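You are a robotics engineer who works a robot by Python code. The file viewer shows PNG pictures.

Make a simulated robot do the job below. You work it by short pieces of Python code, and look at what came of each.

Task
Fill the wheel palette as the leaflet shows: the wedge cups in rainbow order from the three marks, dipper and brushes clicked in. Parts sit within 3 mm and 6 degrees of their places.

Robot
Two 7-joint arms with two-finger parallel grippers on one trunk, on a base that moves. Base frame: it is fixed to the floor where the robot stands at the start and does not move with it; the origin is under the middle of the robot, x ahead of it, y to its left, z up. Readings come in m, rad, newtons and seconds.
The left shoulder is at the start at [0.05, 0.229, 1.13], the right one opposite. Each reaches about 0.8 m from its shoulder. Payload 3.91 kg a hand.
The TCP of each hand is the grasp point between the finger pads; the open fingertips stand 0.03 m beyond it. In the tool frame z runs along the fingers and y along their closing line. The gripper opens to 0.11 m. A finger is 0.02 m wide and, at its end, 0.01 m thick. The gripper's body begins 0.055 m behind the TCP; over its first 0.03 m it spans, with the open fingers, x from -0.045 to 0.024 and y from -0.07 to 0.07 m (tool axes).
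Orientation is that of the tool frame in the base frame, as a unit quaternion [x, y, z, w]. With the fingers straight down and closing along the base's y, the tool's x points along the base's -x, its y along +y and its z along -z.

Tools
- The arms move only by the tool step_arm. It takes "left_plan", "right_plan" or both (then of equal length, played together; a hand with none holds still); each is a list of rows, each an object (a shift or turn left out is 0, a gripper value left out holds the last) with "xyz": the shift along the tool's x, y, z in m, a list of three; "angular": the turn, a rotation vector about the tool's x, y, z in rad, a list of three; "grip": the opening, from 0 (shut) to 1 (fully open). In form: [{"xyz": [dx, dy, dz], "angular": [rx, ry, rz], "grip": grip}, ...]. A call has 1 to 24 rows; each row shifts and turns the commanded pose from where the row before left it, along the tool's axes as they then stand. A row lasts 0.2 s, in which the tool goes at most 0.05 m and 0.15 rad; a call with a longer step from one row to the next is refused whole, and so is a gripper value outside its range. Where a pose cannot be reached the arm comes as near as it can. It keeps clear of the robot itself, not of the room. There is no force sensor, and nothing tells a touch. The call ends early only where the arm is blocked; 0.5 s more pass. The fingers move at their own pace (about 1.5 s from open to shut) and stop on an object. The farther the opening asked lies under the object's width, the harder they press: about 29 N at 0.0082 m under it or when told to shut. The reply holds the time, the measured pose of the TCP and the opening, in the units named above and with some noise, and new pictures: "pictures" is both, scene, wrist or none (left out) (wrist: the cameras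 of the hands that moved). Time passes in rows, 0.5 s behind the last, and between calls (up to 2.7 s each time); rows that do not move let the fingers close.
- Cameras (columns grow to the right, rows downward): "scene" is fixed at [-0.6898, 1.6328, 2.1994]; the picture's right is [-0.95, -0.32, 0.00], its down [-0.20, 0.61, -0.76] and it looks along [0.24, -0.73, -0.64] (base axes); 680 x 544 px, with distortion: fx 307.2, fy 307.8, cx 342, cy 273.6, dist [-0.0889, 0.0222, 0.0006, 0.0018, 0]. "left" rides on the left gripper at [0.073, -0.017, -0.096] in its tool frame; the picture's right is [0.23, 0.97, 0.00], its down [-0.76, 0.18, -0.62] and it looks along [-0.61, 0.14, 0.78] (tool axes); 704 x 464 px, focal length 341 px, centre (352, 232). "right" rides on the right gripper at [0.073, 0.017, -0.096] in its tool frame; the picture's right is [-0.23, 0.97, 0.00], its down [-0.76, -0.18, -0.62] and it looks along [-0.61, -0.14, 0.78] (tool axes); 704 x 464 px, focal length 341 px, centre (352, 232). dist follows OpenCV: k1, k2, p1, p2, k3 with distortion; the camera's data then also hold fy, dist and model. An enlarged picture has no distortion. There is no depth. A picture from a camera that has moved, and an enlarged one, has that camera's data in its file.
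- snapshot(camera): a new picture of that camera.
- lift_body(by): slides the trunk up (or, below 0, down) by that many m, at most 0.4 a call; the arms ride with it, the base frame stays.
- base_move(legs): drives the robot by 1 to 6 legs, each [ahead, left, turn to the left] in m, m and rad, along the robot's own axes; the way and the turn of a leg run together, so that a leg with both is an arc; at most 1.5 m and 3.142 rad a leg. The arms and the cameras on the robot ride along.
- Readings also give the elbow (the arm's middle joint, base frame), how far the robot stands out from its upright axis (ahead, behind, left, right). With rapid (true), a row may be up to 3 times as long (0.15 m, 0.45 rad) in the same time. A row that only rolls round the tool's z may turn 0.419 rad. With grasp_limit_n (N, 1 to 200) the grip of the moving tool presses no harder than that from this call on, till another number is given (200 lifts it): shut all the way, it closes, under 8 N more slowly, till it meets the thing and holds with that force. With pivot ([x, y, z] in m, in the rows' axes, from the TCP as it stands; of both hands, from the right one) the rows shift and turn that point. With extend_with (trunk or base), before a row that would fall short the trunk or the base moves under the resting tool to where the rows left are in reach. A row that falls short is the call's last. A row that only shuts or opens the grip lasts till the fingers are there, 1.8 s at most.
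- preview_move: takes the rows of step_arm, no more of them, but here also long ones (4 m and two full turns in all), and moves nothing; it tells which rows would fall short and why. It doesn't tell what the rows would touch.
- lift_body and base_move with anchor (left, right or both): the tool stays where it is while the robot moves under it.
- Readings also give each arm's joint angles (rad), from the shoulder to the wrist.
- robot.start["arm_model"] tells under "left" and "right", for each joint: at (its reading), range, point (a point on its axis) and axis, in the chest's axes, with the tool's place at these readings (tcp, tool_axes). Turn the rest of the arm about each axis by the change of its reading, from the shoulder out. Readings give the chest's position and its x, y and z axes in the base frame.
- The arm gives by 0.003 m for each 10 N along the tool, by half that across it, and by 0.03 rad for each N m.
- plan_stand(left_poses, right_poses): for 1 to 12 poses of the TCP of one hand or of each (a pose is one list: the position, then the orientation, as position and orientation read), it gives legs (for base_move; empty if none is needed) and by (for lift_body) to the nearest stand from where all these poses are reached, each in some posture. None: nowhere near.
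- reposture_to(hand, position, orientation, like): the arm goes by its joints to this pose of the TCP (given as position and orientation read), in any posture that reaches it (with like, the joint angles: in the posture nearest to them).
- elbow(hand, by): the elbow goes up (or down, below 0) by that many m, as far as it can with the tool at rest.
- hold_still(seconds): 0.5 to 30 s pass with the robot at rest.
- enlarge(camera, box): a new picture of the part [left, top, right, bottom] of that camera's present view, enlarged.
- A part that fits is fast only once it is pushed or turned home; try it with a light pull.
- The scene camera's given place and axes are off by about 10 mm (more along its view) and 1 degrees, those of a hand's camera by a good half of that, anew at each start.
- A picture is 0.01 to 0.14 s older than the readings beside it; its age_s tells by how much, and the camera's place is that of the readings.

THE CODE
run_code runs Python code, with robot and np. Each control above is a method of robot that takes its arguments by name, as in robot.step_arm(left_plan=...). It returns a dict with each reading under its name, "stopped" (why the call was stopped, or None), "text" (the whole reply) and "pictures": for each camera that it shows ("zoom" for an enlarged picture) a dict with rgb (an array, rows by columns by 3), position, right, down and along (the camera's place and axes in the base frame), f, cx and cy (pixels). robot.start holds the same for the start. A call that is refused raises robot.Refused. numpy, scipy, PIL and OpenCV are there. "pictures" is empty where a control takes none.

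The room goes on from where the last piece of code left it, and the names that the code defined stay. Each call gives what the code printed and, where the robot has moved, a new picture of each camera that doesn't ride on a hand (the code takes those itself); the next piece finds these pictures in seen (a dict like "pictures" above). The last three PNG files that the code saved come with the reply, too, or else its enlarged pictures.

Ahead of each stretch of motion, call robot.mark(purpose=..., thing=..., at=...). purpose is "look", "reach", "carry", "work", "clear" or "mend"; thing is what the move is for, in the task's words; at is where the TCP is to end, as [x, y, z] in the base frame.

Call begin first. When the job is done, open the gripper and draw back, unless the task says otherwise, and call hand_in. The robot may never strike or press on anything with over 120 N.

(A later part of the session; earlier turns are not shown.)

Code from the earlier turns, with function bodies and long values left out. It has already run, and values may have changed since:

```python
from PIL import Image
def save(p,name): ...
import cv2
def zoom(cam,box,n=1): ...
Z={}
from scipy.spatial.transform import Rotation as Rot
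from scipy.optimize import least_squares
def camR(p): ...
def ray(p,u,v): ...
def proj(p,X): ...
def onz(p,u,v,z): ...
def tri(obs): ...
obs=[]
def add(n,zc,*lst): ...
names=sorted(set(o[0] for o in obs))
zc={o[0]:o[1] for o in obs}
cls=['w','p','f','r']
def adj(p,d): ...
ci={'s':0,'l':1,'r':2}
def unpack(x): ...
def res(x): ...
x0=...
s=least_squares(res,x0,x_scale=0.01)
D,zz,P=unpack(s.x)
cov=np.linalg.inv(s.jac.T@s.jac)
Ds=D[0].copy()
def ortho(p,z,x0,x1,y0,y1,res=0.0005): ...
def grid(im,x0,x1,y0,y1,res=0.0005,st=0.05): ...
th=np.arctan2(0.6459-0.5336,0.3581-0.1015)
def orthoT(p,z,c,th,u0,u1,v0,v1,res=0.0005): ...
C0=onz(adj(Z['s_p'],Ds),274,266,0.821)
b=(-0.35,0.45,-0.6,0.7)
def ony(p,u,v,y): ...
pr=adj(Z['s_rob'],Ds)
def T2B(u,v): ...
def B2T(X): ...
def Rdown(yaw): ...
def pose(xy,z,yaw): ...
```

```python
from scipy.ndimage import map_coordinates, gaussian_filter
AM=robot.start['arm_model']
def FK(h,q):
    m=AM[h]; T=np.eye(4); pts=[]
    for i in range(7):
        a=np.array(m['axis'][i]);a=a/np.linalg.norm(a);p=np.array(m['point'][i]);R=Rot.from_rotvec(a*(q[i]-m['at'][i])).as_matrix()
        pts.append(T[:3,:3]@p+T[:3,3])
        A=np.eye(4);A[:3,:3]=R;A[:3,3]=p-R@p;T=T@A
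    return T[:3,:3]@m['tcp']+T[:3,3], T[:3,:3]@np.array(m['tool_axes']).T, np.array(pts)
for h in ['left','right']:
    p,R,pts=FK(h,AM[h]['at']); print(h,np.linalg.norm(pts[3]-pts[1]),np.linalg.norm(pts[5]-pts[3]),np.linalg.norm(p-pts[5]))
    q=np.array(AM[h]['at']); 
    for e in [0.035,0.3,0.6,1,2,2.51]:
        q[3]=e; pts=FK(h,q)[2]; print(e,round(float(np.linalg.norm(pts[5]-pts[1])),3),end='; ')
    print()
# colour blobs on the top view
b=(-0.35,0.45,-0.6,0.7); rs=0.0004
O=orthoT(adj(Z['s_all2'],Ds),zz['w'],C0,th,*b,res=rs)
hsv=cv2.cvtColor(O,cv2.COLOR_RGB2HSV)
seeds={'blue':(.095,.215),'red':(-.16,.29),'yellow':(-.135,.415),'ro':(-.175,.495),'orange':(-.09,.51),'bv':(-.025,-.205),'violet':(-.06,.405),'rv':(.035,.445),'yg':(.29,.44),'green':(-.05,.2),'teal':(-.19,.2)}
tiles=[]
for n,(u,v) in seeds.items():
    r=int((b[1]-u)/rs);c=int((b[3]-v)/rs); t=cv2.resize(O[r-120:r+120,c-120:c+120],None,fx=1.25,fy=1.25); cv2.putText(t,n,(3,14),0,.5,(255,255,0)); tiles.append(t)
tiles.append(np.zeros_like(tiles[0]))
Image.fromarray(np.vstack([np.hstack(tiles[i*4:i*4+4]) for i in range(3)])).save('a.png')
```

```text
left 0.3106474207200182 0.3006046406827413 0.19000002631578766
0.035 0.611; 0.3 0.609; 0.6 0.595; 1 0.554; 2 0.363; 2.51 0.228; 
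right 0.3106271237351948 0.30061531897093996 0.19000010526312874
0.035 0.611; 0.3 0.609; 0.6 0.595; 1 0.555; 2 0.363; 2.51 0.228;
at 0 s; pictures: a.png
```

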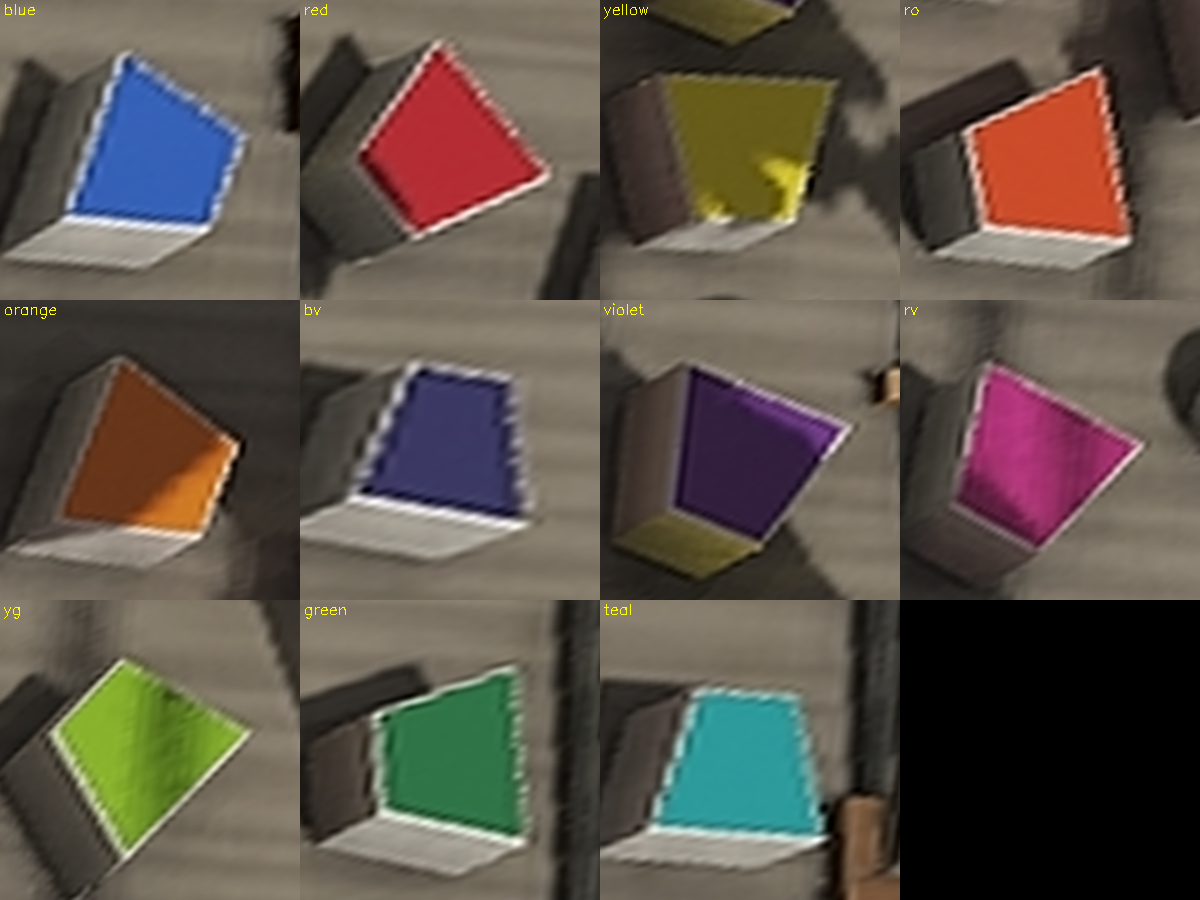

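```python
cor={'blue':[(124,52),(66,217),(247,135),(212,228)],'red':[(141,40),(252,174),(57,155),(114,239)],'yellow':[(63,73),(239,80),(98,221),(197,222)],'ro':[(201,66),(232,241),(64,130),(82,228)],
'orange':[(121,57),(62,220),(240,142),(203,236)],'bv':[(53,197),(230,223),(112,63),(213,76)],'violet':[(89,62),(253,127),(70,208),(163,245)],'rv':[(87,61),(245,145),(51,203),(139,250)],
'yg':[(252,133),(126,257),(123,58),(50,132)],'green':[(219,64),(227,243),(71,116),(77,215)],'teal':[(50,230),(227,238),(97,87),(200,93)]}
W={}
for n,c in cor.items():
    c=np.array(c,float); uv=np.c_[seeds[n][0]-(c[:,1]-150)*.00032,seeds[n][1]-(c[:,0]-150)*.00032]
    d=uv[:2].mean(0)-uv[2:].mean(0); ce=uv.mean(0); W[n]=np.r_[T2B(*ce),np.arctan2(d[1],d[0])+th]
    print(n,ce,'phi %.1f depth %.4f wide %.4f narrow %.4f'%(np.degrees(np.arctan2(d[1],d[0])),np.linalg.norm(d),np.linalg.norm(uv[0]-uv[1]),np.linalg.norm(uv[2]-uv[3])))
pa=adj(Z['r_a'],D[2]); uv=np.array([onz(pa,*q,zz['w'])[:2] for q in [(141,405),(207,371),(223,413),(189,431)]]); d=uv[:2].mean(0)-uv[2:].mean(0); W['yo']=np.r_[uv.mean(0),np.arctan2(d[1],d[0])]; print('yo',B2T(W['yo']),np.degrees(W['yo'][2]-th),np.linalg.norm(d))
Z['s_leg']=zoom('scene',[270,235,370,365],1); save(Z['s_leg'],'a.png')
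Z['s_tab']=zoom('scene',[200,230,300,420],1); save(Z['s_tab'],'b.png')
Z['l_t']=zoom('left',[420,0,704,200],1); save(Z['l_t'],'c.png')
```

```text
blue [0.0924 0.2111] phi 70.7 depth 0.0456 wide 0.0560 narrow 0.0318
red [-0.1606  0.2929] phi -51.0 depth 0.0457 wide 0.0557 narrow 0.0325
yellow [-0.1347  0.4152] phi -1.4 depth 0.0464 wide 0.0564 narrow 0.0317
ro [-0.1802  0.4967] phi -79.9 depth 0.0466 wide 0.0569 narrow 0.0319
orange [-0.0944  0.5079] phi 68.8 depth 0.0446 wide 0.0555 narrow 0.0323
bv [-0.0217 -0.2056] phi 171.5 depth 0.0455 wide 0.0572 narrow 0.0326
violet [-0.0634  0.407 ] phi -22.4 depth 0.0457 wide 0.0565 narrow 0.0320
rv [0.0303 0.4512] phi -29.9 depth 0.0456 wide 0.0573 narrow 0.0319
yg [0.2916 0.4439] phi -134.3 depth 0.0458 wide 0.0566 narrow 0.0333
green [-0.053   0.2005] phi -85.4 depth 0.0478 wide 0.0573 narrow 0.0317
teal [-0.1938  0.2021] phi 176.0 depth 0.0462 wide 0.0567 narrow 0.0330
yo [-0.1551 -0.2311] -177.5024488885156 0.04547474221965985
at 0 s; pictures: a.png, b.png, c.png
```

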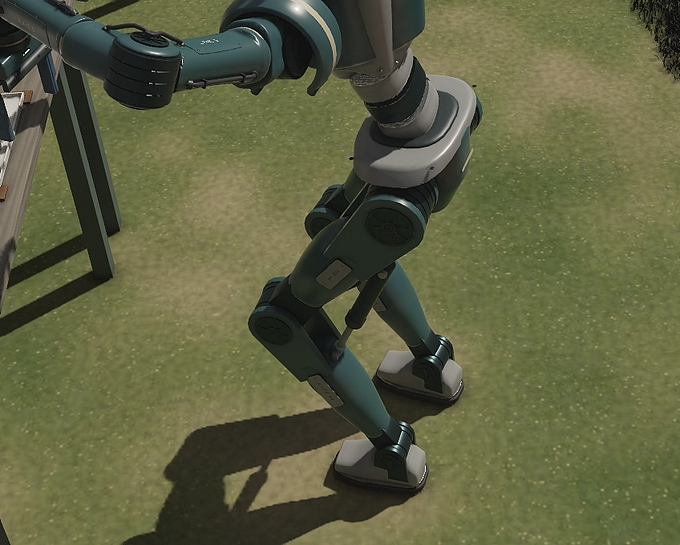

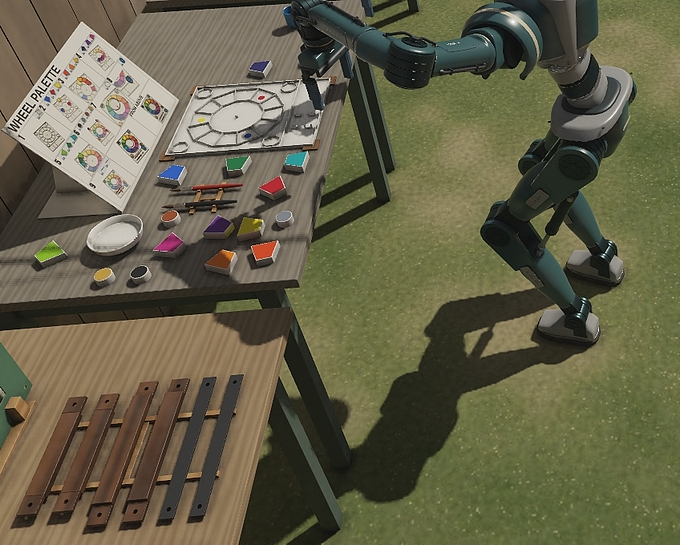

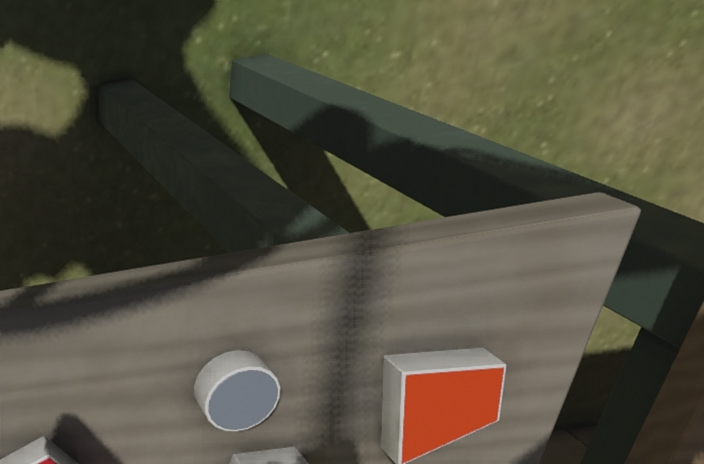

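```python
tgt=T2B(-0.49,-0.05); print(tgt)
a=th; V=np.array([[np.sin(a)/a,-(1-np.cos(a))/a],[(1-np.cos(a))/a,np.sin(a)/a]]); leg=np.linalg.solve(V,tgt); print(leg)
robot.mark(purpose='reach',thing='blue wedge cup',at=[float(W['blue'][0]),float(W['blue'][1]),0.86])
S=robot.base_move(legs=[[float(leg[0]),float(leg[1]),float(a)]])
print(S['text'])
print(B2T(S['robot x, y, heading']))
l=robot.snapshot(camera='left')['pictures']['left']; r=robot.snapshot(camera='right')['pictures']['right']
save(l,'a.png'); save(r,'b.png')
```

```text
[0.3675 0.076 ]
[ 0.378  -0.0009]
time_s: 2.5
left_position: [0.5535, 0.5977, 1.0914]
left_orientation: [-0.207, 0.978, 0.0, -0.001]
left_grip_width: 0.1101
left_joint angles: [-0.194, 2.033, 0.363, 1.843, 2.046, -1.58, 0.405]
left_elbow: [0.2536, 0.5755, 1.2706]
right_position: [0.8067, 0.2844, 1.0725]
right_orientation: [-0.206, 0.979, 0.0, -0.001]
right_grip_width: 0.1101
right_joint angles: [1.815, 0.129, -1.492, 1.267, -1.37, 1.745, -1.977]
right_elbow: [0.7922, -0.0114, 1.206]
trunk travel left (down, up): [-0.35, 0.153]
robot x, y, heading: [0.3696, 0.0747, 0.419]
stands out: [0.529, 0.295, 0.574, 0.311]
chest position: [0.3696, 0.0757, 1.1306]
chest axes: [[0.9148, 0.4038, 0.0007], [-0.4039, 0.9148, 0.0002], [-0.0006, -0.0005, 1.0]]
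[-0.4886 -0.052 ]
at 3 s; pictures: scene, a.png, b.png
```

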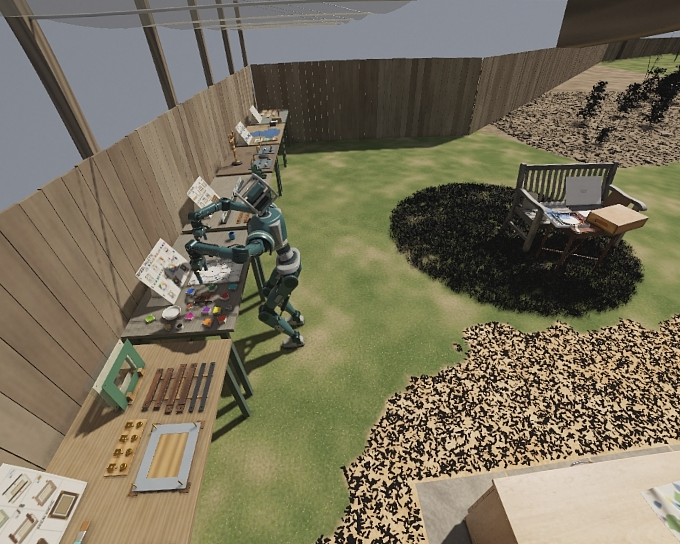

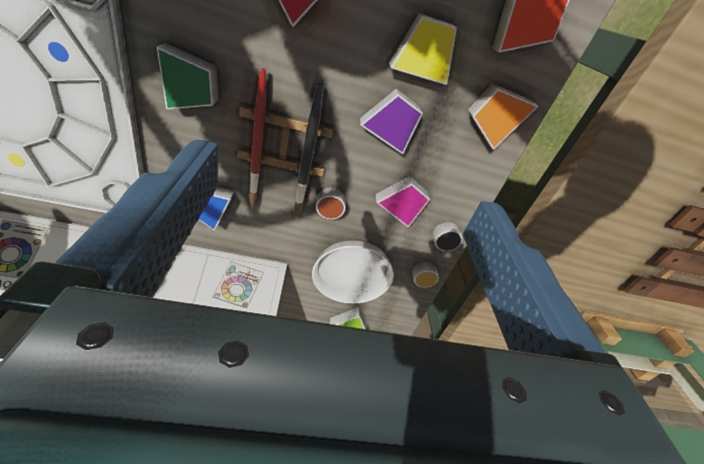

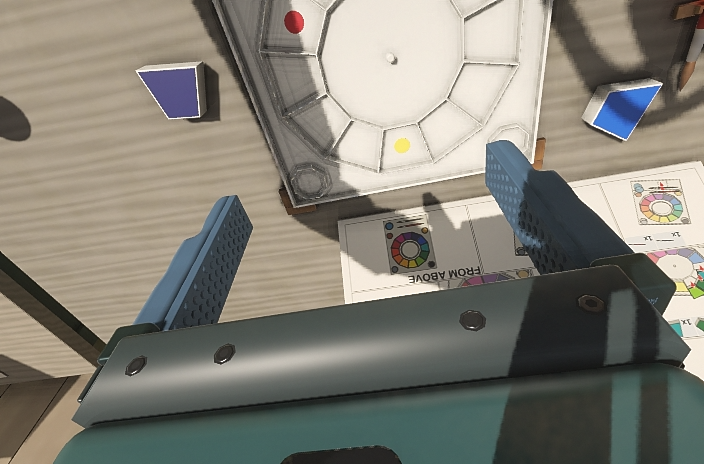

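```python
import time
t=time.time()
p=zoom('right',[360,200,470,290],2); Image.fromarray(p['rgb'][::-1,::-1]).save('a.png')
Z['l_dish']=zoom('left',[295,180,470,320],1); save(Z['l_dish'],'b.png')
Z['s_dip']=zoom('scene',[205,215,265,262],2); save(Z['s_dip'],'c.png')
print(time.time()-t)
```

```text
3.067230701446533
at 3 s; pictures: a.png, b.png, c.png
```

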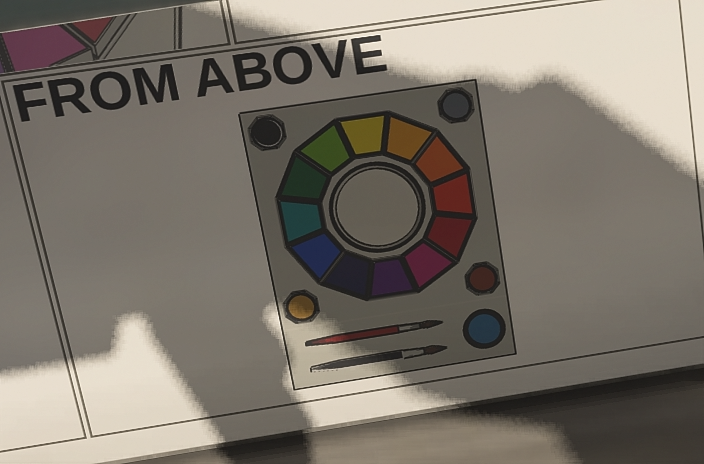

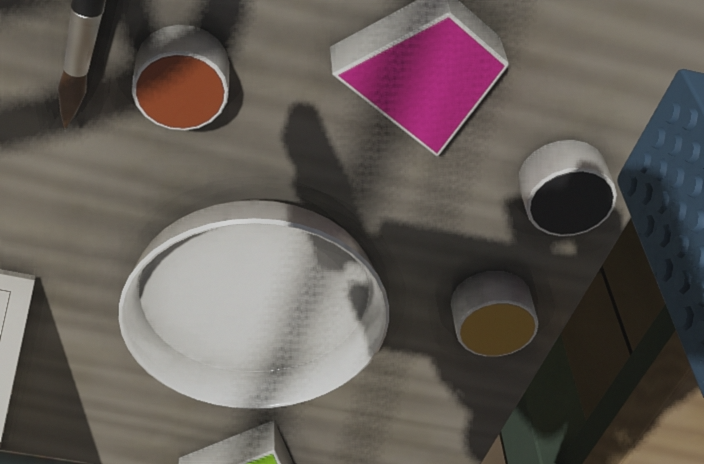

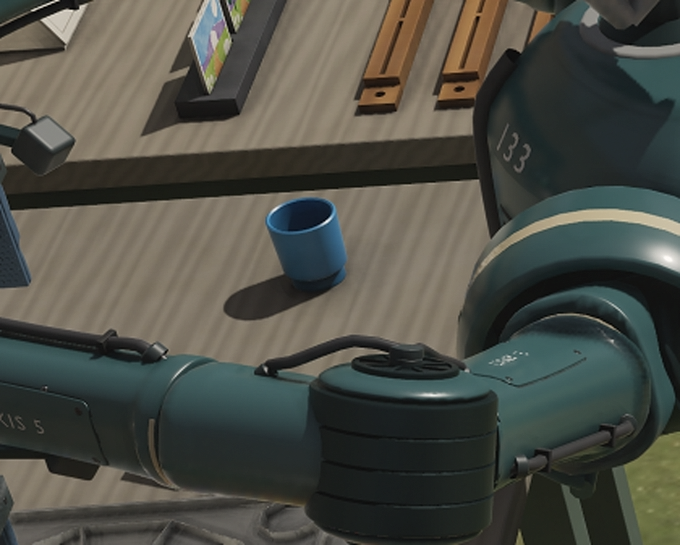

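```python
def mosaic(cam,box=(0,0,704,330),k=3.0):
    base=robot.snapshot(camera=cam)['pictures'][cam]
    f0,cx0,cy0=base['f'],base['cx'],base['cy']; H0,W0=base['rgb'].shape[:2]
    bw,bh=W0/k/1.08,H0/k/1.08
    nx=int(np.ceil((box[2]-box[0])/bw-1e-6)); ny=int(np.ceil((box[3]-box[1])/bh-1e-6))
    xs=np.linspace(box[0],box[2],nx+1); ys=np.linspace(box[1],box[3],ny+1)
    Wd=int((box[2]-box[0])*k); Hd=int((box[3]-box[1])*k)
    out=np.zeros((Hd,Wd,3),np.uint8); p=dict(base); p['f']=f0*k; p['cx']=(cx0-box[0])*k; p['cy']=(cy0-box[1])*k
    for i in range(nx):
        for j in range(ny):
            z=robot.enlarge(camera=cam,box=[int(xs[i]),int(ys[j]),int(np.ceil(xs[i+1])),int(np.ceil(ys[j+1]))])['pictures']['zoom']
            a0,a1=int(round((xs[i]-box[0])*k)),min(Wd,int(round((xs[i+1]-box[0])*k))); b0,b1=int(round((ys[j]-box[1])*k)),min(Hd,int(round((ys[j+1]-box[1])*k)))
            U,Vv=np.meshgrid(np.arange(a0,a1),np.arange(b0,b1)); s=z['f']/p['f']
            out[b0:b1,a0:a1]=cv2.remap(np.ascontiguousarray(z['rgb']),((U-p['cx'])*s+z['cx']).astype(np.float32),((Vv-p['cy'])*s+z['cy']).astype(np.float32),cv2.INTER_CUBIC,borderMode=cv2.BORDER_REPLICATE)
    p['rgb']=out; p['cam']=cam; return p
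t=time.time()
Z['l_1']=mosaic('left'); Z['r_1']=mosaic('right'); print(time.time()-t)
save(Z['l_1'],'a.png'); save(Z['r_1'],'b.png')
```

```text
10.516645908355713
at 3 s; pictures: none, as the robot has not moved
```

View /workdir/runs/start0/a.png

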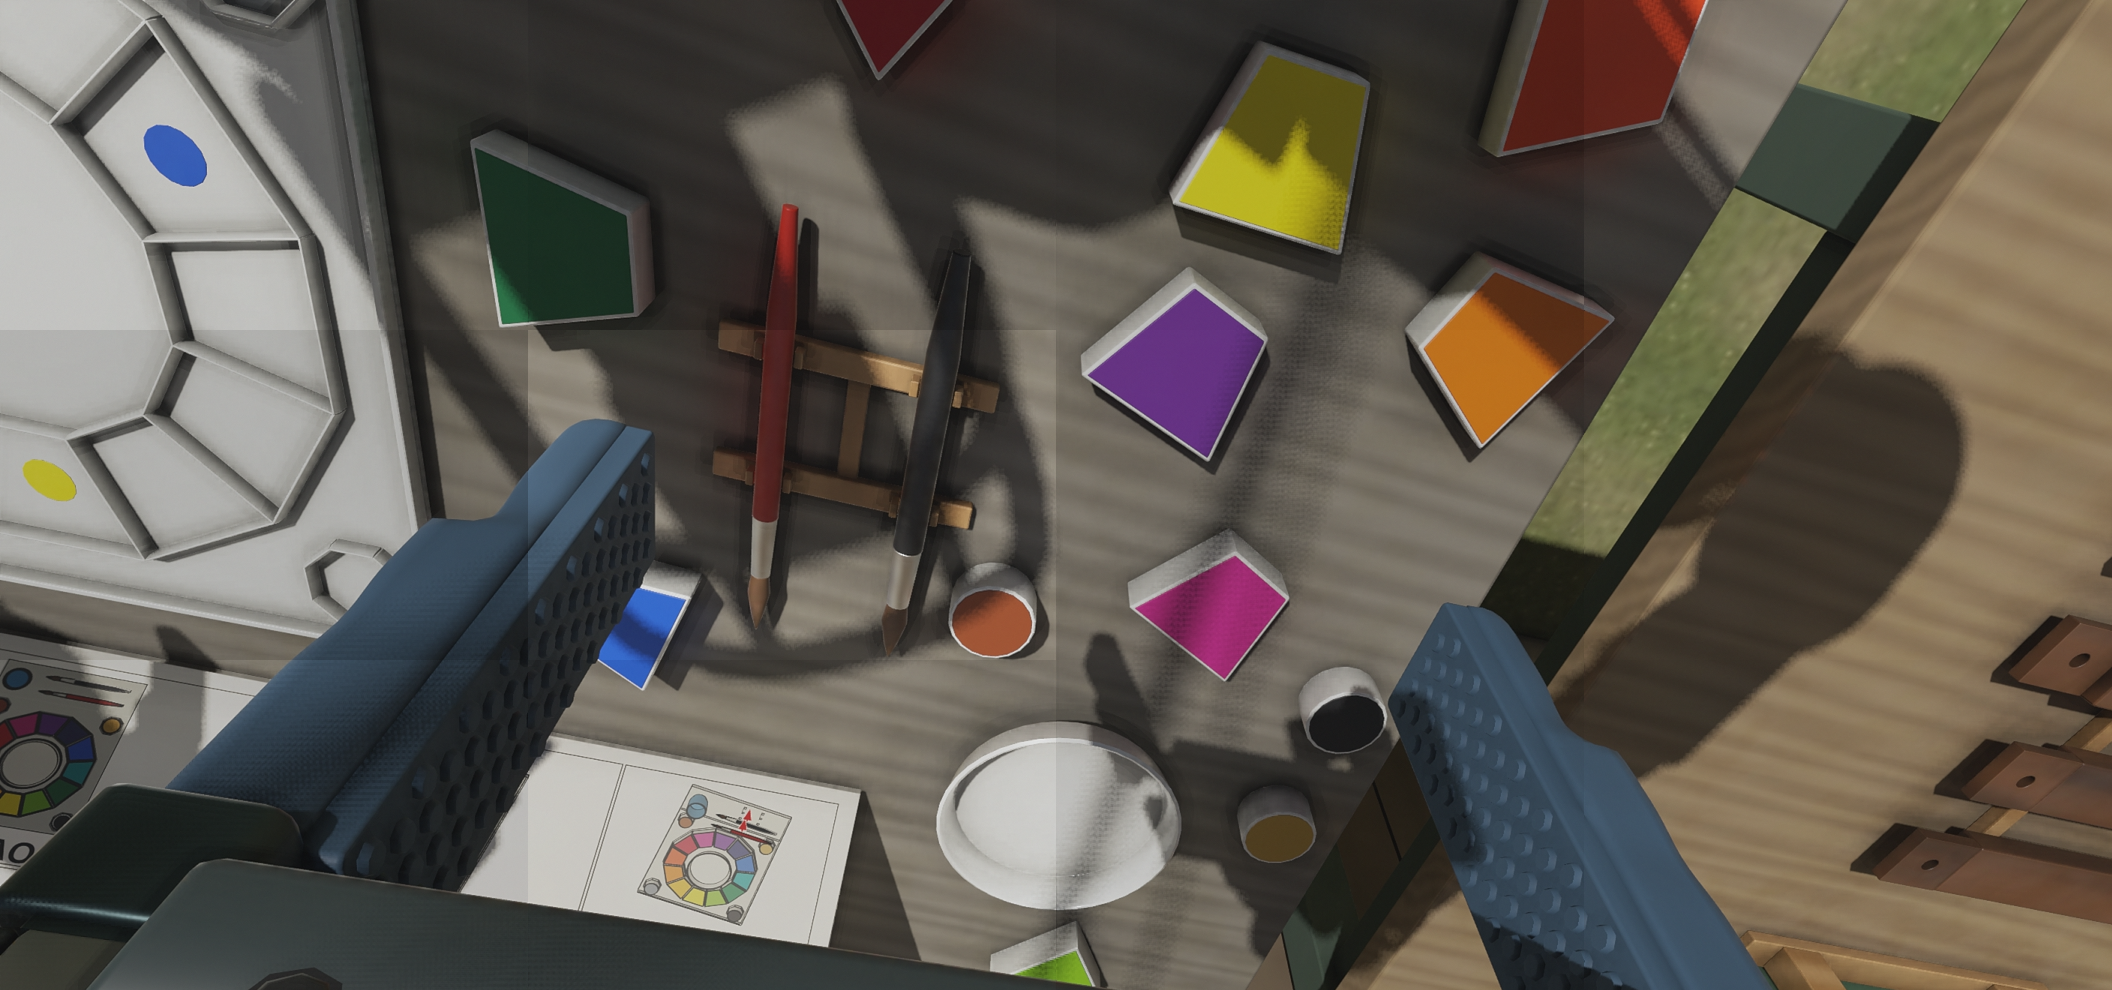

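View /workdir/runs/start0/b.png

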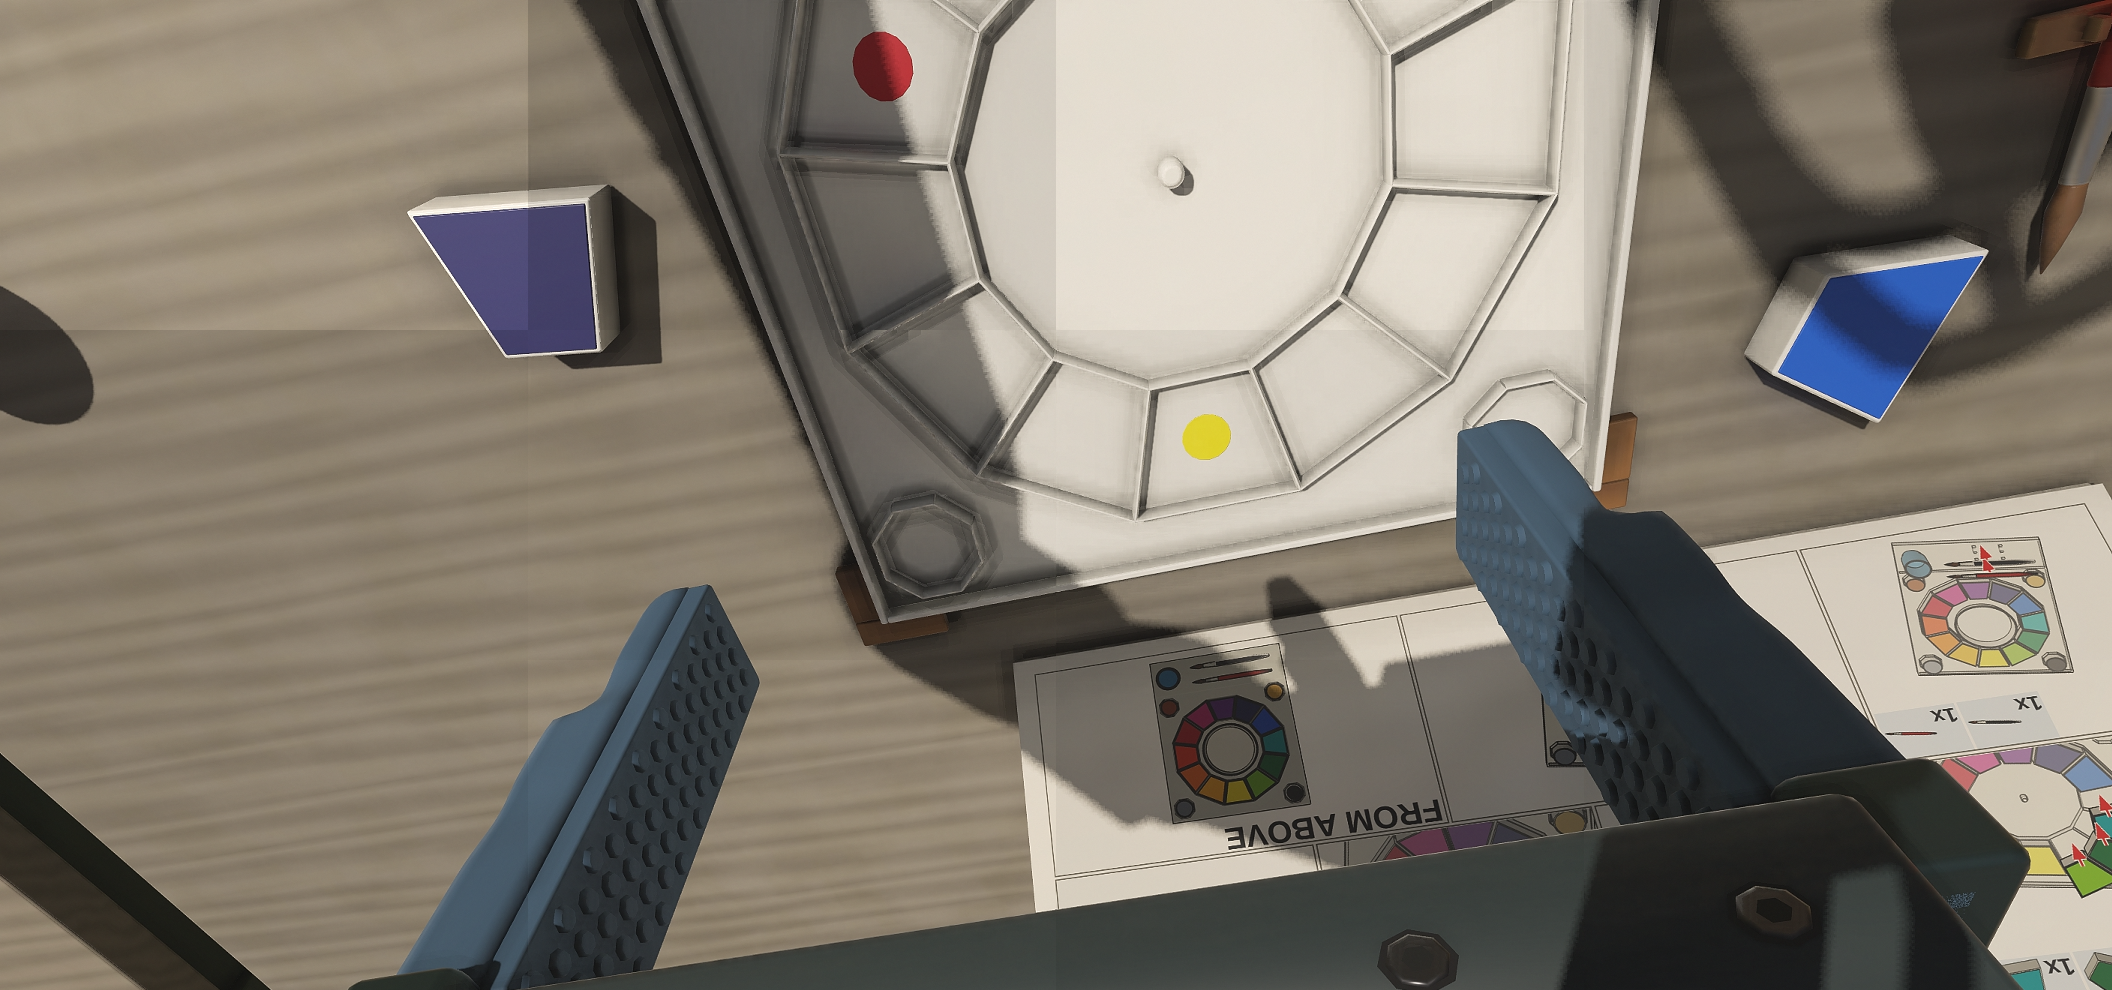

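```python
lib=r'''
COL={'blue':(45,90,190),'red':(175,35,48),'yellow':(185,175,35),'ro':(195,70,35),'orange':(190,110,30),'bv':(70,62,115),'violet':(100,45,135),'rv':(175,35,120),'yg':(130,175,45),'green':(35,115,60),'teal':(35,150,160),'yo':(225,175,40),
     'black':(30,30,30),'grey':(115,122,140),'sienna':(165,80,48),'ochre':(185,140,60),'mb':(45,85,175),'mr':(170,30,42),'my':(215,205,50)}
def rot2(a): return np.array([[np.cos(a),-np.sin(a)],[np.sin(a),np.cos(a)]])
def trap(dim):
    w,n,d=dim; return np.array([[d/2,-w/2],[d/2,w/2],[-d/2,n/2],[-d/2,-n/2]])
def samp(p,X,img=None):
    uv=proj(p,X.reshape(-1,3)); img=p['rgb'] if img is None else img
    o=np.stack([map_coordinates(img[...,c],[uv[:,1],uv[:,0]],order=1,cval=-1,output=float) for c in range(3)],-1)
    return o.reshape(X.shape[:-1]+(3,))
def chroma(c): 
    c=np.maximum(np.asarray(c,float),0)+3; return c/c.sum(-1,keepdims=True)
def paintness(c,name):
    t=chroma(COL[name])-1/3; x=chroma(c)-1/3; a=(x@t)/(t@t); perp=np.linalg.norm(x-a[...,None]*t,axis=-1)/np.linalg.norm(t)
    return np.clip((a-0.3)/0.3,0,1)*np.clip((0.55-perp)/0.2,0,1)
def to3(xy,z): return np.concatenate([xy,np.full(xy.shape[:-1]+(1,),z)],-1)
def coarse_wedge(p,name,pose,z,dim,rng=0.008,arng=0.12):
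    g=np.arange(-0.05,0.05,0.0005); A,B=np.meshgrid(g,g,indexing='ij'); XY=pose[:2]+np.stack([A,B],-1)@rot2(pose[2]).T
    M=paintness(samp(p,to3(XY,z)),name).astype(np.float32); best=(-1e9,)
    r=int(rng/0.0005)
    for a in np.arange(-arng,arng+1e-6,0.015):
        def msk(dd):
            m=np.zeros((200,200),np.uint8); q=trap(dd)@rot2(a).T; cv2.fillConvexPoly(m,np.round(((q+0.05)/0.0005)[:,::-1]*16).astype(np.int32),1,shift=4); return m.astype(np.float32)
        K=2*msk(dim)-msk(np.array(dim)+0.006)-0.8*msk(np.array(dim)-0.007)
        sc=cv2.filter2D(M,-1,K,anchor=(100,100),borderType=cv2.BORDER_CONSTANT)[100-r:101+r,100-r:101+r]; i,j=np.unravel_index(sc.argmax(),sc.shape)
        if sc[i,j]>best[0]: best=(sc[i,j],(i-r)*0.0005,(j-r)*0.0005,a)
    return np.r_[pose[:2]+rot2(pose[2])@np.array(best[1:3]),pose[2]+best[3]],best[0]
def edge_scan(p,P,N,z,name,s=0.0015,chk=True):
    t=np.arange(-s-0.0012,s+0.0012,0.00005); X=to3(P[:,None,:]+t[None,:,None]*N[:,None,:],z); C=samp(p,X)
    m=C.min(-1); g=gaussian_filter(m,(0,3),order=(0,1)); out=[]
    for i in range(len(P)):
        if C[i].min()<0: continue
        k=24+np.argmax(g[i,24:-24])
        if g[i,k]<0.25 or k in (24,len(t)-25): continue
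        ci=C[i,k-20:k-12].mean(0); co=C[i,k+7:k+14].mean(0)
        if chk and name not in('black','grey') and paintness(ci,name)<0.5: continue
        if co.min()<ci.min()*1.15+4: continue
        lo=max(k-8,0); w=np.clip(g[i,lo:k+9]-0.5*g[i,k],0,None); tt=(w*t[lo:k+9]).sum()/w.sum()
        out.append((i,tt))
    return out
def wedge_edges(p,name,pose,z,dim,s=0.0015):
    q=pose[:2]+trap(dim)@rot2(pose[2]).T; out=[]
    for e in range(4):
        a,b=q[e],q[(e+1)%4]; d=(b-a)/np.linalg.norm(b-a); n=np.array([d[1],-d[0]]); f=np.linspace(.08,.92,40); P=a+f[:,None]*(b-a)
        o=edge_scan(p,P,np.tile(n,(40,1)),z,name,s)
        if len(o)<10: continue
        ff=f[[i for i,_ in o]]; tt=np.array([t for _,t in o]); best=None
        for i in range(0,len(ff)-5,2):
            for j in range(i+5,len(ff),3):
                c=np.polyfit(ff[[i,j]],tt[[i,j]],1); inl=np.abs(np.polyval(c,ff)-tt)<0.00018
                if best is None or inl.sum()>best.sum(): best=inl
        if best.sum()<9: continue
        c=np.polyfit(ff[best],tt[best],1)
        for x in np.percentile(ff[best],[12,88]):
            out.append((e,*proj(p,to3(a+x*(b-a)+np.polyval(c,x)*n,z))[0]))
    return np.array(out)
def onzs(p,uv,z):
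    d=np.c_[(uv[:,0]-p['cx'])/p['f'],(uv[:,1]-p['cy'])/p['f'],np.ones(len(uv))]@camR(p); o=np.array(p['position'])
    return o[:2]+d[:,:2]*((z-o[2])/d[:,2])[:,None]
def wedge_res(p,E,pose,z,dim):
    L=(onzs(p,E[:,1:],z)-pose[:2])@rot2(pose[2]); q=trap(dim); e=E[:,0].astype(int); d=q[(e+1)%4]-q[e]; d/=np.linalg.norm(d,axis=1)[:,None]
    return ((L-q[e])*np.c_[d[:,1],-d[:,0]]).sum(1)
def find_wedge(p,name,pose,z,dim,rng=0.008,arng=0.12):
    po,sc=coarse_wedge(p,name,np.array(pose,float),z,dim,rng,arng)
    if sc<250: return None
    for s in (0.0018,0.0009):
        E=wedge_edges(p,name,po,z,dim,s)
        if len(E)<4: return None
        p0=po.copy(); r=least_squares(lambda x:np.r_[wedge_res(p,E,x,z,dim)*1e4,(x-p0)*[100,100,5]],po); po=r.x
    return po,E,r.fun[:-3]/1e4
def find_disc(p,name,c,z,rad,rng=0.008):
    g=np.arange(-0.04,0.04,0.0004); A,B=np.meshgrid(g,g,indexing='ij'); C=samp(p,to3(np.array(c[:2])+np.stack([A,B],-1),z))
    M=np.log(np.maximum(C.min(-1),0)+10).astype(np.float32); rr=np.hypot(A,B); k1=((rr>rad)&(rr<rad+0.0012))*1.; k2=((rr<rad-0.0003)&(rr>rad-0.003))*1.
    r=int(rng/0.0004); sc=cv2.filter2D(M,-1,(k1/k1.sum()-k2/k2.sum()).astype(np.float32),anchor=(100,100))[100-r:101+r,100-r:101+r]; i,j=np.unravel_index(sc.argmax(),sc.shape)
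    c=np.array(c[:2])+np.array([i-r,j-r])*0.0004; a=np.linspace(0,2*np.pi,72,endpoint=False); N=np.c_[np.cos(a),np.sin(a)]; R=rad
    for s in (0.0018,0.0009):
        o=edge_scan(p,c+R*N,N,z,name,s)
        if len(o)<25: return None
        Pp=np.array([c+(R+t)*N[i] for i,t in o]); f=least_squares(lambda x:np.linalg.norm(Pp-x[:2],axis=1)-x[2],np.r_[c,R],loss='cauchy',f_scale=0.00015,x_scale=1e-3); c,R=f.x[:2],f.x[2]
    inl=np.abs(f.fun)<0.0004
    if inl.sum()<22: return None
    Pp=Pp[inl]; Pp=Pp[np.linspace(0,len(Pp)-1,12).astype(int)]
    return c,R,proj(p,to3(Pp,z)),int(inl.sum())
'''
exec(lib)
DC={'s':D[0].copy(),'l':D[1].copy(),'r':D[2].copy()}
dim=np.array([0.053,0.029,0.043]); ZT=0.839; ZF=0.821
PAN={'black':T2B(.075,.525),'grey':T2B(-.2,.395),'sienna':T2B(.057,.365),'ochre':T2B(.15,.523)}
MK={'mb':np.array([0.7219,0.3697]),'mr':np.array([0.783,0.2248]),'my':T2B(0.088,0)}
def inview(p,X,m=10):
    c=(np.array(X)-p['position'])@camR(p).T
    if c[2]<0.03: return False
    u,v=proj(p,X)[0]; H,Wd=p['rgb'].shape[:2]; return m<u<Wd-m and m<v<H-m
OBS=[]
for k in ['l_a','l_b','r_a','l_1','r_1']:
    p=adj(Z[k],DC[k[0]])
    for n in W:
        if inview(p,np.r_[W[n][:2],ZT]):
            f=find_wedge(p,n,W[n],ZT,dim)
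            if f: print(k,n,f[0]-W[n],len(f[1]),(f[2]*1e3).round(1)); OBS.append((k,'w',n,f[1]))
    for dct,z,rad,ty in [(PAN,ZT,0.0165,'p'),(MK,ZF,0.009,'m')]:
        for n in dct:
            if inview(p,np.r_[dct[n][:2],z]):
                f=find_disc(p,n,dct[n],z,rad)
                if f: print(k,n,f[0]-dct[n],f[1],f[3]); OBS.append((k,ty,n,f[2]))
```

```text
l_a red [-0.0022 -0.0001  0.0068] 4 [-0.1  0.1  0.1 -0.1]
l_a green [-0.0007  0.0007 -0.0272] 6 [ 0.2  0.1 -0.1  0.1  0.2  0.1]
l_a teal [-0.002   0.0008  0.0027] 8 [0.4 0.4 0.3 0.6 0.1 0.2 0.6 0.2]
l_a mb [-0.      0.0005] 0.008789945259202703 72
l_a mr [0.0006 0.    ] 0.008615894468796903 65
l_b red [-0.0023  0.0004  0.0018] 8 [0.2 0.2 0.1 0.4 0.  0.1 0.5 0.1]
l_b yellow [-0.0022  0.0014 -0.0218] 6 [ 0.2  0.   0.  -0.   0.2  0.1]
l_b ro [-0.0013 -0.0003 -0.0055] 8 [0.3 0.3 0.3 0.6 0.1 0.1 0.5 0.3]
l_b orange [-0.0025  0.0008 -0.0075] 8 [0.3 0.3 0.3 0.6 0.1 0.1 0.5 0.4]
l_b green [-0.0008  0.0006 -0.0272] 6 [ 0.2  0.1 -0.1  0.1  0.2  0.1]
l_b black [-0.0028 -0.0001] 0.016719606519742906 24
l_b grey [-0.0041 -0.001 ] 0.01623912600661293 72
l_b sienna [-0.0007 -0.0013] 0.016123448697077544 58
r_a yo [-0.0001 -0.0008  0.0045] 8 [-0.1  0.   0.1  0.4 -0.1 -0.1  0.4  0. ]
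r_a mb [ 0.     -0.0005] 0.008825276350637791 69
l_1 blue [-0.0065  0.005   0.0016] 6 [0.2 0.3 0.4 0.5 0.5 0.5]
l_1 yellow [-0.0049  0.0048 -0.0093] 8 [0.4 0.4 0.4 0.6 0.1 0.1 0.6 0.3]
l_1 ro [-0.0035  0.0038 -0.0136] 6 [ 0.4  0.2 -0.1  0.1  0.4  0.2]
l_1 orange [-0.0057  0.0044 -0.0097] 8 [0.5 0.5 0.3 0.7 0.2 0.2 0.7 0.3]
l_1 violet [-0.0057  0.0044  0.0196] 8 [0.4 0.4 0.4 0.6 0.1 0.1 0.7 0.3]
l_1 rv [-0.0063  0.0037  0.0233] 8 [0.4 0.4 0.4 0.7 0.1 0.1 0.7 0.4]
l_1 green [-0.005   0.0049 -0.0233] 8 [0.3 0.3 0.3 0.6 0.1 0.1 0.6 0.3]
l_1 black [-0.0073  0.0034] 0.01630673409327325 72
l_1 sienna [-0.005  0.002] 0.016268135670340942 72
l_1 ochre [-0.007   0.0035] 0.016351846556759066 72
l_1 mb [-0.0055  0.0043] 0.008819687550235718 72
l_1 my [-0.0044  0.0015] 0.008834152384688598 72
r_1 blue [-0.0005  0.0014  0.0049] 8 [0.3 0.3 0.2 0.5 0.1 0.1 0.5 0.2]
r_1 bv [ 0.0033  0.0062 -0.0048] 8 [ 0.2  0.1  0.2  0.5 -0.  -0.   0.5  0.2]
r_1 mr [0.002  0.0049] 0.008770169304720805 72
r_1 my [0.0011 0.0017] 0.008785466095654037 72
at 3 s; pictures: none, as the robot has not moved
```

```python
lib2=r'''
class Par:
    def __init__(s): s.v={}; s.pri={}
    def add(s,k,v,sig=None,mu=None):
        if k not in s.v:
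            s.v[k]=np.atleast_1d(np.array(v,float)).copy()
            if sig is not None: s.pri[k]=(s.v[k].copy() if mu is None else np.array(mu,float),np.broadcast_to(np.array(sig,float),s.v[k].shape))
    def __getitem__(s,k): return s.v[k]
def sid(k): return 'n_'+k[0]+'_%.4f_%.4f_%.4f'%tuple(Z[k]['position'])
def cam(k,v=None):
    v=PR.v if v is None else v
    p=Z[k] if isinstance(k,str) else k
    c=k[0] if isinstance(k,str) else p['cam'][0]
    d=v['D'+c].copy()
    if isinstance(k,str) and sid(k) in v: d=d+v[sid(k)]
    return adj(p,d)
MA={'my':0.,'mr':-2*np.pi/3,'mb':2*np.pi/3}
def palxy(r,a,v=None):
    v=PR.v if v is None else v
    return v['pal'][:2]+r*np.array([np.cos(v['pal'][2]+a),np.sin(v['pal'][2]+a)])
def ob_keys(o):
    k,ty,n,E=o; ks=['D'+k[0]]+([sid(k)] if k[0]!='s' else [])
    return ks+{'w':[n,'ZT','dim'],'W':[n,'ZW','dim'],'p':[n,'ZP','rp'],'P':[n,'ZQ','rp'],'m':['pal','ZF','rm'],'pt':[n],'ring':['pal','ring']}[ty]
def ob_res(o,v):
    k,ty,n,E=o; p=cam(k,v); sg=0.00012 if k[0]!='s' else 0.0005
    if ty in 'wW': return wedge_res(p,E,v[n],v['ZT' if ty=='w' else 'ZW'][0],v['dim'])/sg
    if ty in 'pP': return (np.linalg.norm(onzs(p,E,v['ZP' if ty=='p' else 'ZQ'][0])-v[n],axis=1)-v['rp'][0])/sg/1.5
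    if ty=='m': return (np.linalg.norm(onzs(p,E,v['ZF'][0])-palxy(v['rm'][0],MA[n],v),axis=1)-v['rm'][1])/sg/1.5
    if ty=='pt': return (proj(p,v[n])[0]-E[:2])/E[2]
    if ty=='ring':
        X=np.array([np.r_[palxy(v['ring'][int(e[0])]/np.cos(np.pi/12),np.radians(e[1]),v),v['ring'][2]] for e in E]); return ((proj(p,X)-E[:,2:4])/2.5).ravel()
def solve(verbose=True,iters=6):
    for o in OBS:
        if o[0][0]!='s': PR.add(sid(o[0]),np.zeros(6),[.0005]*3+[.0012]*3)
    used=[]
    for o in OBS:
        for k in ob_keys(o):
            if k not in used: used.append(k)
    off={};n=0
    for k in used: off[k]=n; n+=len(PR.v[k])
    for it in range(iters):
        A=np.zeros((n,n)); b=np.zeros(n); rr=[]
        for o in OBS:
            r0=ob_res(o,PR.v); idx=[]; J=[]
            for k in ob_keys(o):
                for i in range(len(PR.v[k])):
                    PR.v[k][i]+=1e-6; J.append((ob_res(o,PR.v)-r0)/1e-6); PR.v[k][i]-=1e-6; idx.append(off[k]+i)
            J=np.array(J).T; w=1/(1+(r0/(3 if it>1 else 1e3))**2); A[np.ix_(idx,idx)]+=J.T@(J*w[:,None]); b[idx]+=J.T@(r0*w); rr.append(r0)
        for k in used:
            sl=np.arange(off[k],off[k]+len(PR.v[k]))
            if k in PR.pri: mu,sg=PR.pri[k]; A[sl,sl]+=1/sg**2; b[sl]+=(PR.v[k]-mu)/sg**2
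            else: A[sl,sl]+=1e2
        dx=-np.linalg.solve(A,b)
        for k in used: PR.v[k]+=dx[off[k]:off[k]+len(PR.v[k])]
        if np.abs(dx).max()<2e-5 and it>1: break
    sd=np.sqrt(np.diag(np.linalg.inv(A))); PR.sd={k:sd[off[k]:off[k]+len(PR.v[k])] for k in used}
    print('rms',np.sqrt(np.mean(np.concatenate(rr)**2)).round(2),'bad',[(o[0],o[2],round(float(np.sqrt(np.mean(r**2))),1)) for o,r in zip(OBS,rr) if np.sqrt(np.mean(r**2))>2.5])
    if verbose:
        for k in ['Dl','Dr','pal','ZT','ZP','ZF','ZW','ZQ','dim','rp','rm','ring']:
            if k in off: print(k,PR.v[k],'+-',PR.sd[k])
'''
exec(lib2)
PR=Par()
PR.add('Dl',DC['l'],[.004]*3+[.008]*3,np.zeros(6)); PR.add('Dr',DC['r'],[.004]*3+[.008]*3,np.zeros(6)); PR.add('Ds',DC['s'],[.01,.01,.02]+[.017]*3,np.zeros(6))
for n in W: PR.add(n,W[n])
for n in PAN: PR.add(n,PAN[n])
PR.add('ZT',ZT);PR.add('ZP',ZT);PR.add('ZF',ZF);PR.add('dim',dim);PR.add('rp',.0163);PR.add('rm',[.088,.0088]);PR.add('pal',np.r_[C0[:2],th])
solve()
for k in PR.v:
    if k.startswith('n_'): print(k,PR[k])
```

```text
rms 0.76 bad []
Dl [-0.0008 -0.0027  0.0018  0.0011 -0.0065  0.0094] +- [0.0022 0.0024 0.0025 0.0012 0.0022 0.0027]
Dr [-0.0008 -0.0018 -0.0056 -0.004  -0.0051  0.0068] +- [0.0032 0.003  0.0029 0.002  0.0024 0.0027]
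pal [0.7907 0.3183 0.413 ] +- [0.0033 0.0031 0.0033]
ZT [0.8364] +- [0.0032]
ZP [0.8371] +- [0.0032]
ZF [0.8213] +- [0.0032]
dim [0.0538 0.0305 0.0436] +- [0.0002 0.0001 0.0002]
rp [0.0162] +- [0.0001]
rm [0.0906 0.0088] +- [0.0004 0.    ]
n_l_0.3061_0.3858_1.1842 [ 0.0003 -0.0001 -0.      0.0006 -0.001   0.0001]
n_r_0.4141_0.0322_1.1681 [-0.      0.0001 -0.0001  0.0006  0.0001 -0.0001]
n_l_0.4924_0.5529_1.1850 [-0.0003  0.      0.     -0.0006  0.0008  0.0001]
n_r_0.7345_0.2723_1.1695 [ 0.     -0.0001 -0.     -0.0007 -0.0002  0.0002]
at 3 s; pictures: none, as the robot has not moved
```

```python
Z['l_f1']=zoom('left',[165,130,265,200],2);Z['l_f2']=zoom('left',[430,185,530,255],2);Z['r_f1']=zoom('right',[190,180,290,250],2);Z['r_f2']=zoom('right',[445,130,545,200],2)
def toolpose(S,h): return np.array(S[h+'_position']),Rot.from_quat(S[h+'_orientation'])
MOUNT={}
for h,k in [('left','l_1'),('right','r_1')]:
    t,R=toolpose(S,h); print(R.inv().apply(Z[k]['position']-t),camR(Z[k])@R.as_matrix())
ims=[]
for k in ['l_f1','l_f2','r_f1','r_f2']:
    h='left' if k[0]=='l' else 'right'; t,R=toolpose(S,h); im=Z[k]['rgb'].copy()
    im=np.clip(255*(im/255.)**0.7,0,255).astype(np.uint8)
    for sx in(-1,1):
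        for sy in(-1,1):
            u,v=proj(cam(k),t+R.apply([sx*.01,sy*.055,.03]))[0]; cv2.drawMarker(im,(int(u),int(v)),(255,0,0),0,9,1)
    ims.append(im)
Image.fromarray(np.vstack([np.hstack(ims[:2]),np.hstack(ims[2:])])).save('a.png')
```

```text
[ 0.0742 -0.0162 -0.0935] [[ 0.2282  0.9736  0.0005]
 [-0.7605  0.1785 -0.6243]
 [-0.6079  0.1421  0.7812]]
[ 0.0711  0.0181 -0.0969] [[-0.2258  0.9742  0.0006]
 [-0.76   -0.1758 -0.6257]
 [-0.6094 -0.1417  0.7801]]
at 3 s; pictures: a.png
```

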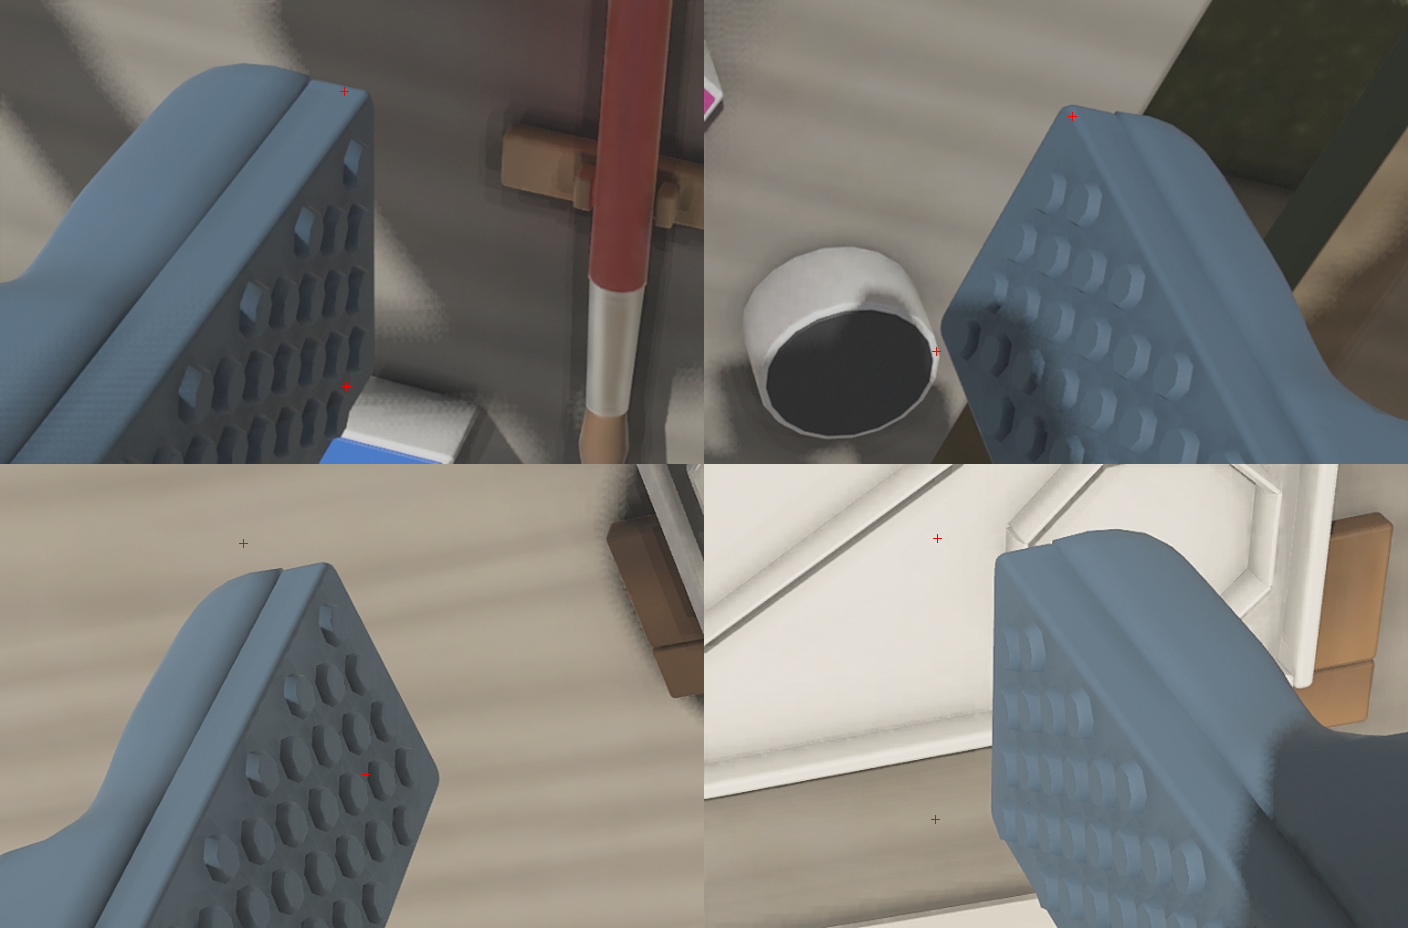

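```python
for i in range(2):
    r=robot.snapshot(camera='left'); print({k:v for k,v in r.items() if k!='pictures'}); print({k:v for k,v in r['pictures']['left'].items() if k!='rgb'})
for h,k0,k in [('left','l_a','l_1'),('right','r_a','r_1')]:
    for SS,kk in [(robot.start,k0),(S,k)]:
        p,R,_=FK(h,SS[h+'_joint angles']); A=np.array(SS['chest axes']).T
        pw=np.array(SS['chest position'])+A@p; Rw=A@R
        print(h,pw,SS[h+'_position'],Rw.T@(Z[kk]['position']-pw),Rot.from_matrix(Rw.T@toolpose(SS,h)[1].as_matrix()).as_rotvec())
        print((camR(Z[kk])@Rw).ravel())
print(S['left_position'],S['left_orientation'],S['left_joint angles'])
```

```text
{'stopped': None, 'text': 'taken', 'taken': ''}
{'position': array([0.4924, 0.5529, 1.185 ]), 'right': array([-0.6031,  0.7977,  0.0003]), 'down': array([0.6242, 0.4716, 0.6229]), 'along': array([ 0.4967,  0.3759, -0.7823]), 'f': 341.4, 'cx': 352.0, 'cy': 232.0, 'age_s': 0.067}
{'stopped': None, 'text': 'taken', 'taken': ''}
{'position': array([0.4924, 0.5529, 1.185 ]), 'right': array([-0.6031,  0.7977,  0.0003]), 'down': array([0.6242, 0.4716, 0.6229]), 'along': array([ 0.4967,  0.3759, -0.7823]), 'f': 341.4, 'cx': 352.0, 'cy': 232.0, 'age_s': 0.067}
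left [0.3791 0.4013 1.0896] [0.3778, 0.4029, 1.0905] [ 0.073  -0.0155 -0.0946] [-0.0008 -0.0003  0.0029]
[ 0.2275  0.9738 -0.0003 -0.7613  0.1777 -0.6235 -0.6072  0.142   0.7818]
left [0.5541 0.5962 1.0911] [0.5535, 0.5977, 1.0914] [ 0.0739 -0.0147 -0.094 ] [-0.001   0.0024 -0.0005]
[ 0.2287  0.9735 -0.001  -0.7619  0.1783 -0.6226 -0.606   0.1431  0.7825]
right [0.4849 0.014  1.0722] [0.4854, 0.0142, 1.072] [ 0.0707  0.0184 -0.096 ] [ 0.0017  0.0011 -0.0013]
[-0.2287  0.9735  0.0006 -0.7616 -0.1785 -0.6229 -0.6063 -0.1429  0.7823]
right [0.8074 0.2844 1.0736] [0.8067, 0.2844, 1.0725] [ 0.0714  0.0185 -0.096 ] [0.0005 0.0034 0.0016]
[-0.2273  0.9738  0.0019 -0.7618 -0.1768 -0.6232 -0.6065 -0.1431  0.7821]
[0.5535, 0.5977, 1.0914] [-0.207, 0.978, 0.0, -0.001] [-0.194, 2.033, 0.363, 1.843, 2.046, -1.58, 0.405]
at 3 s; pictures: none, as the robot has not moved
```

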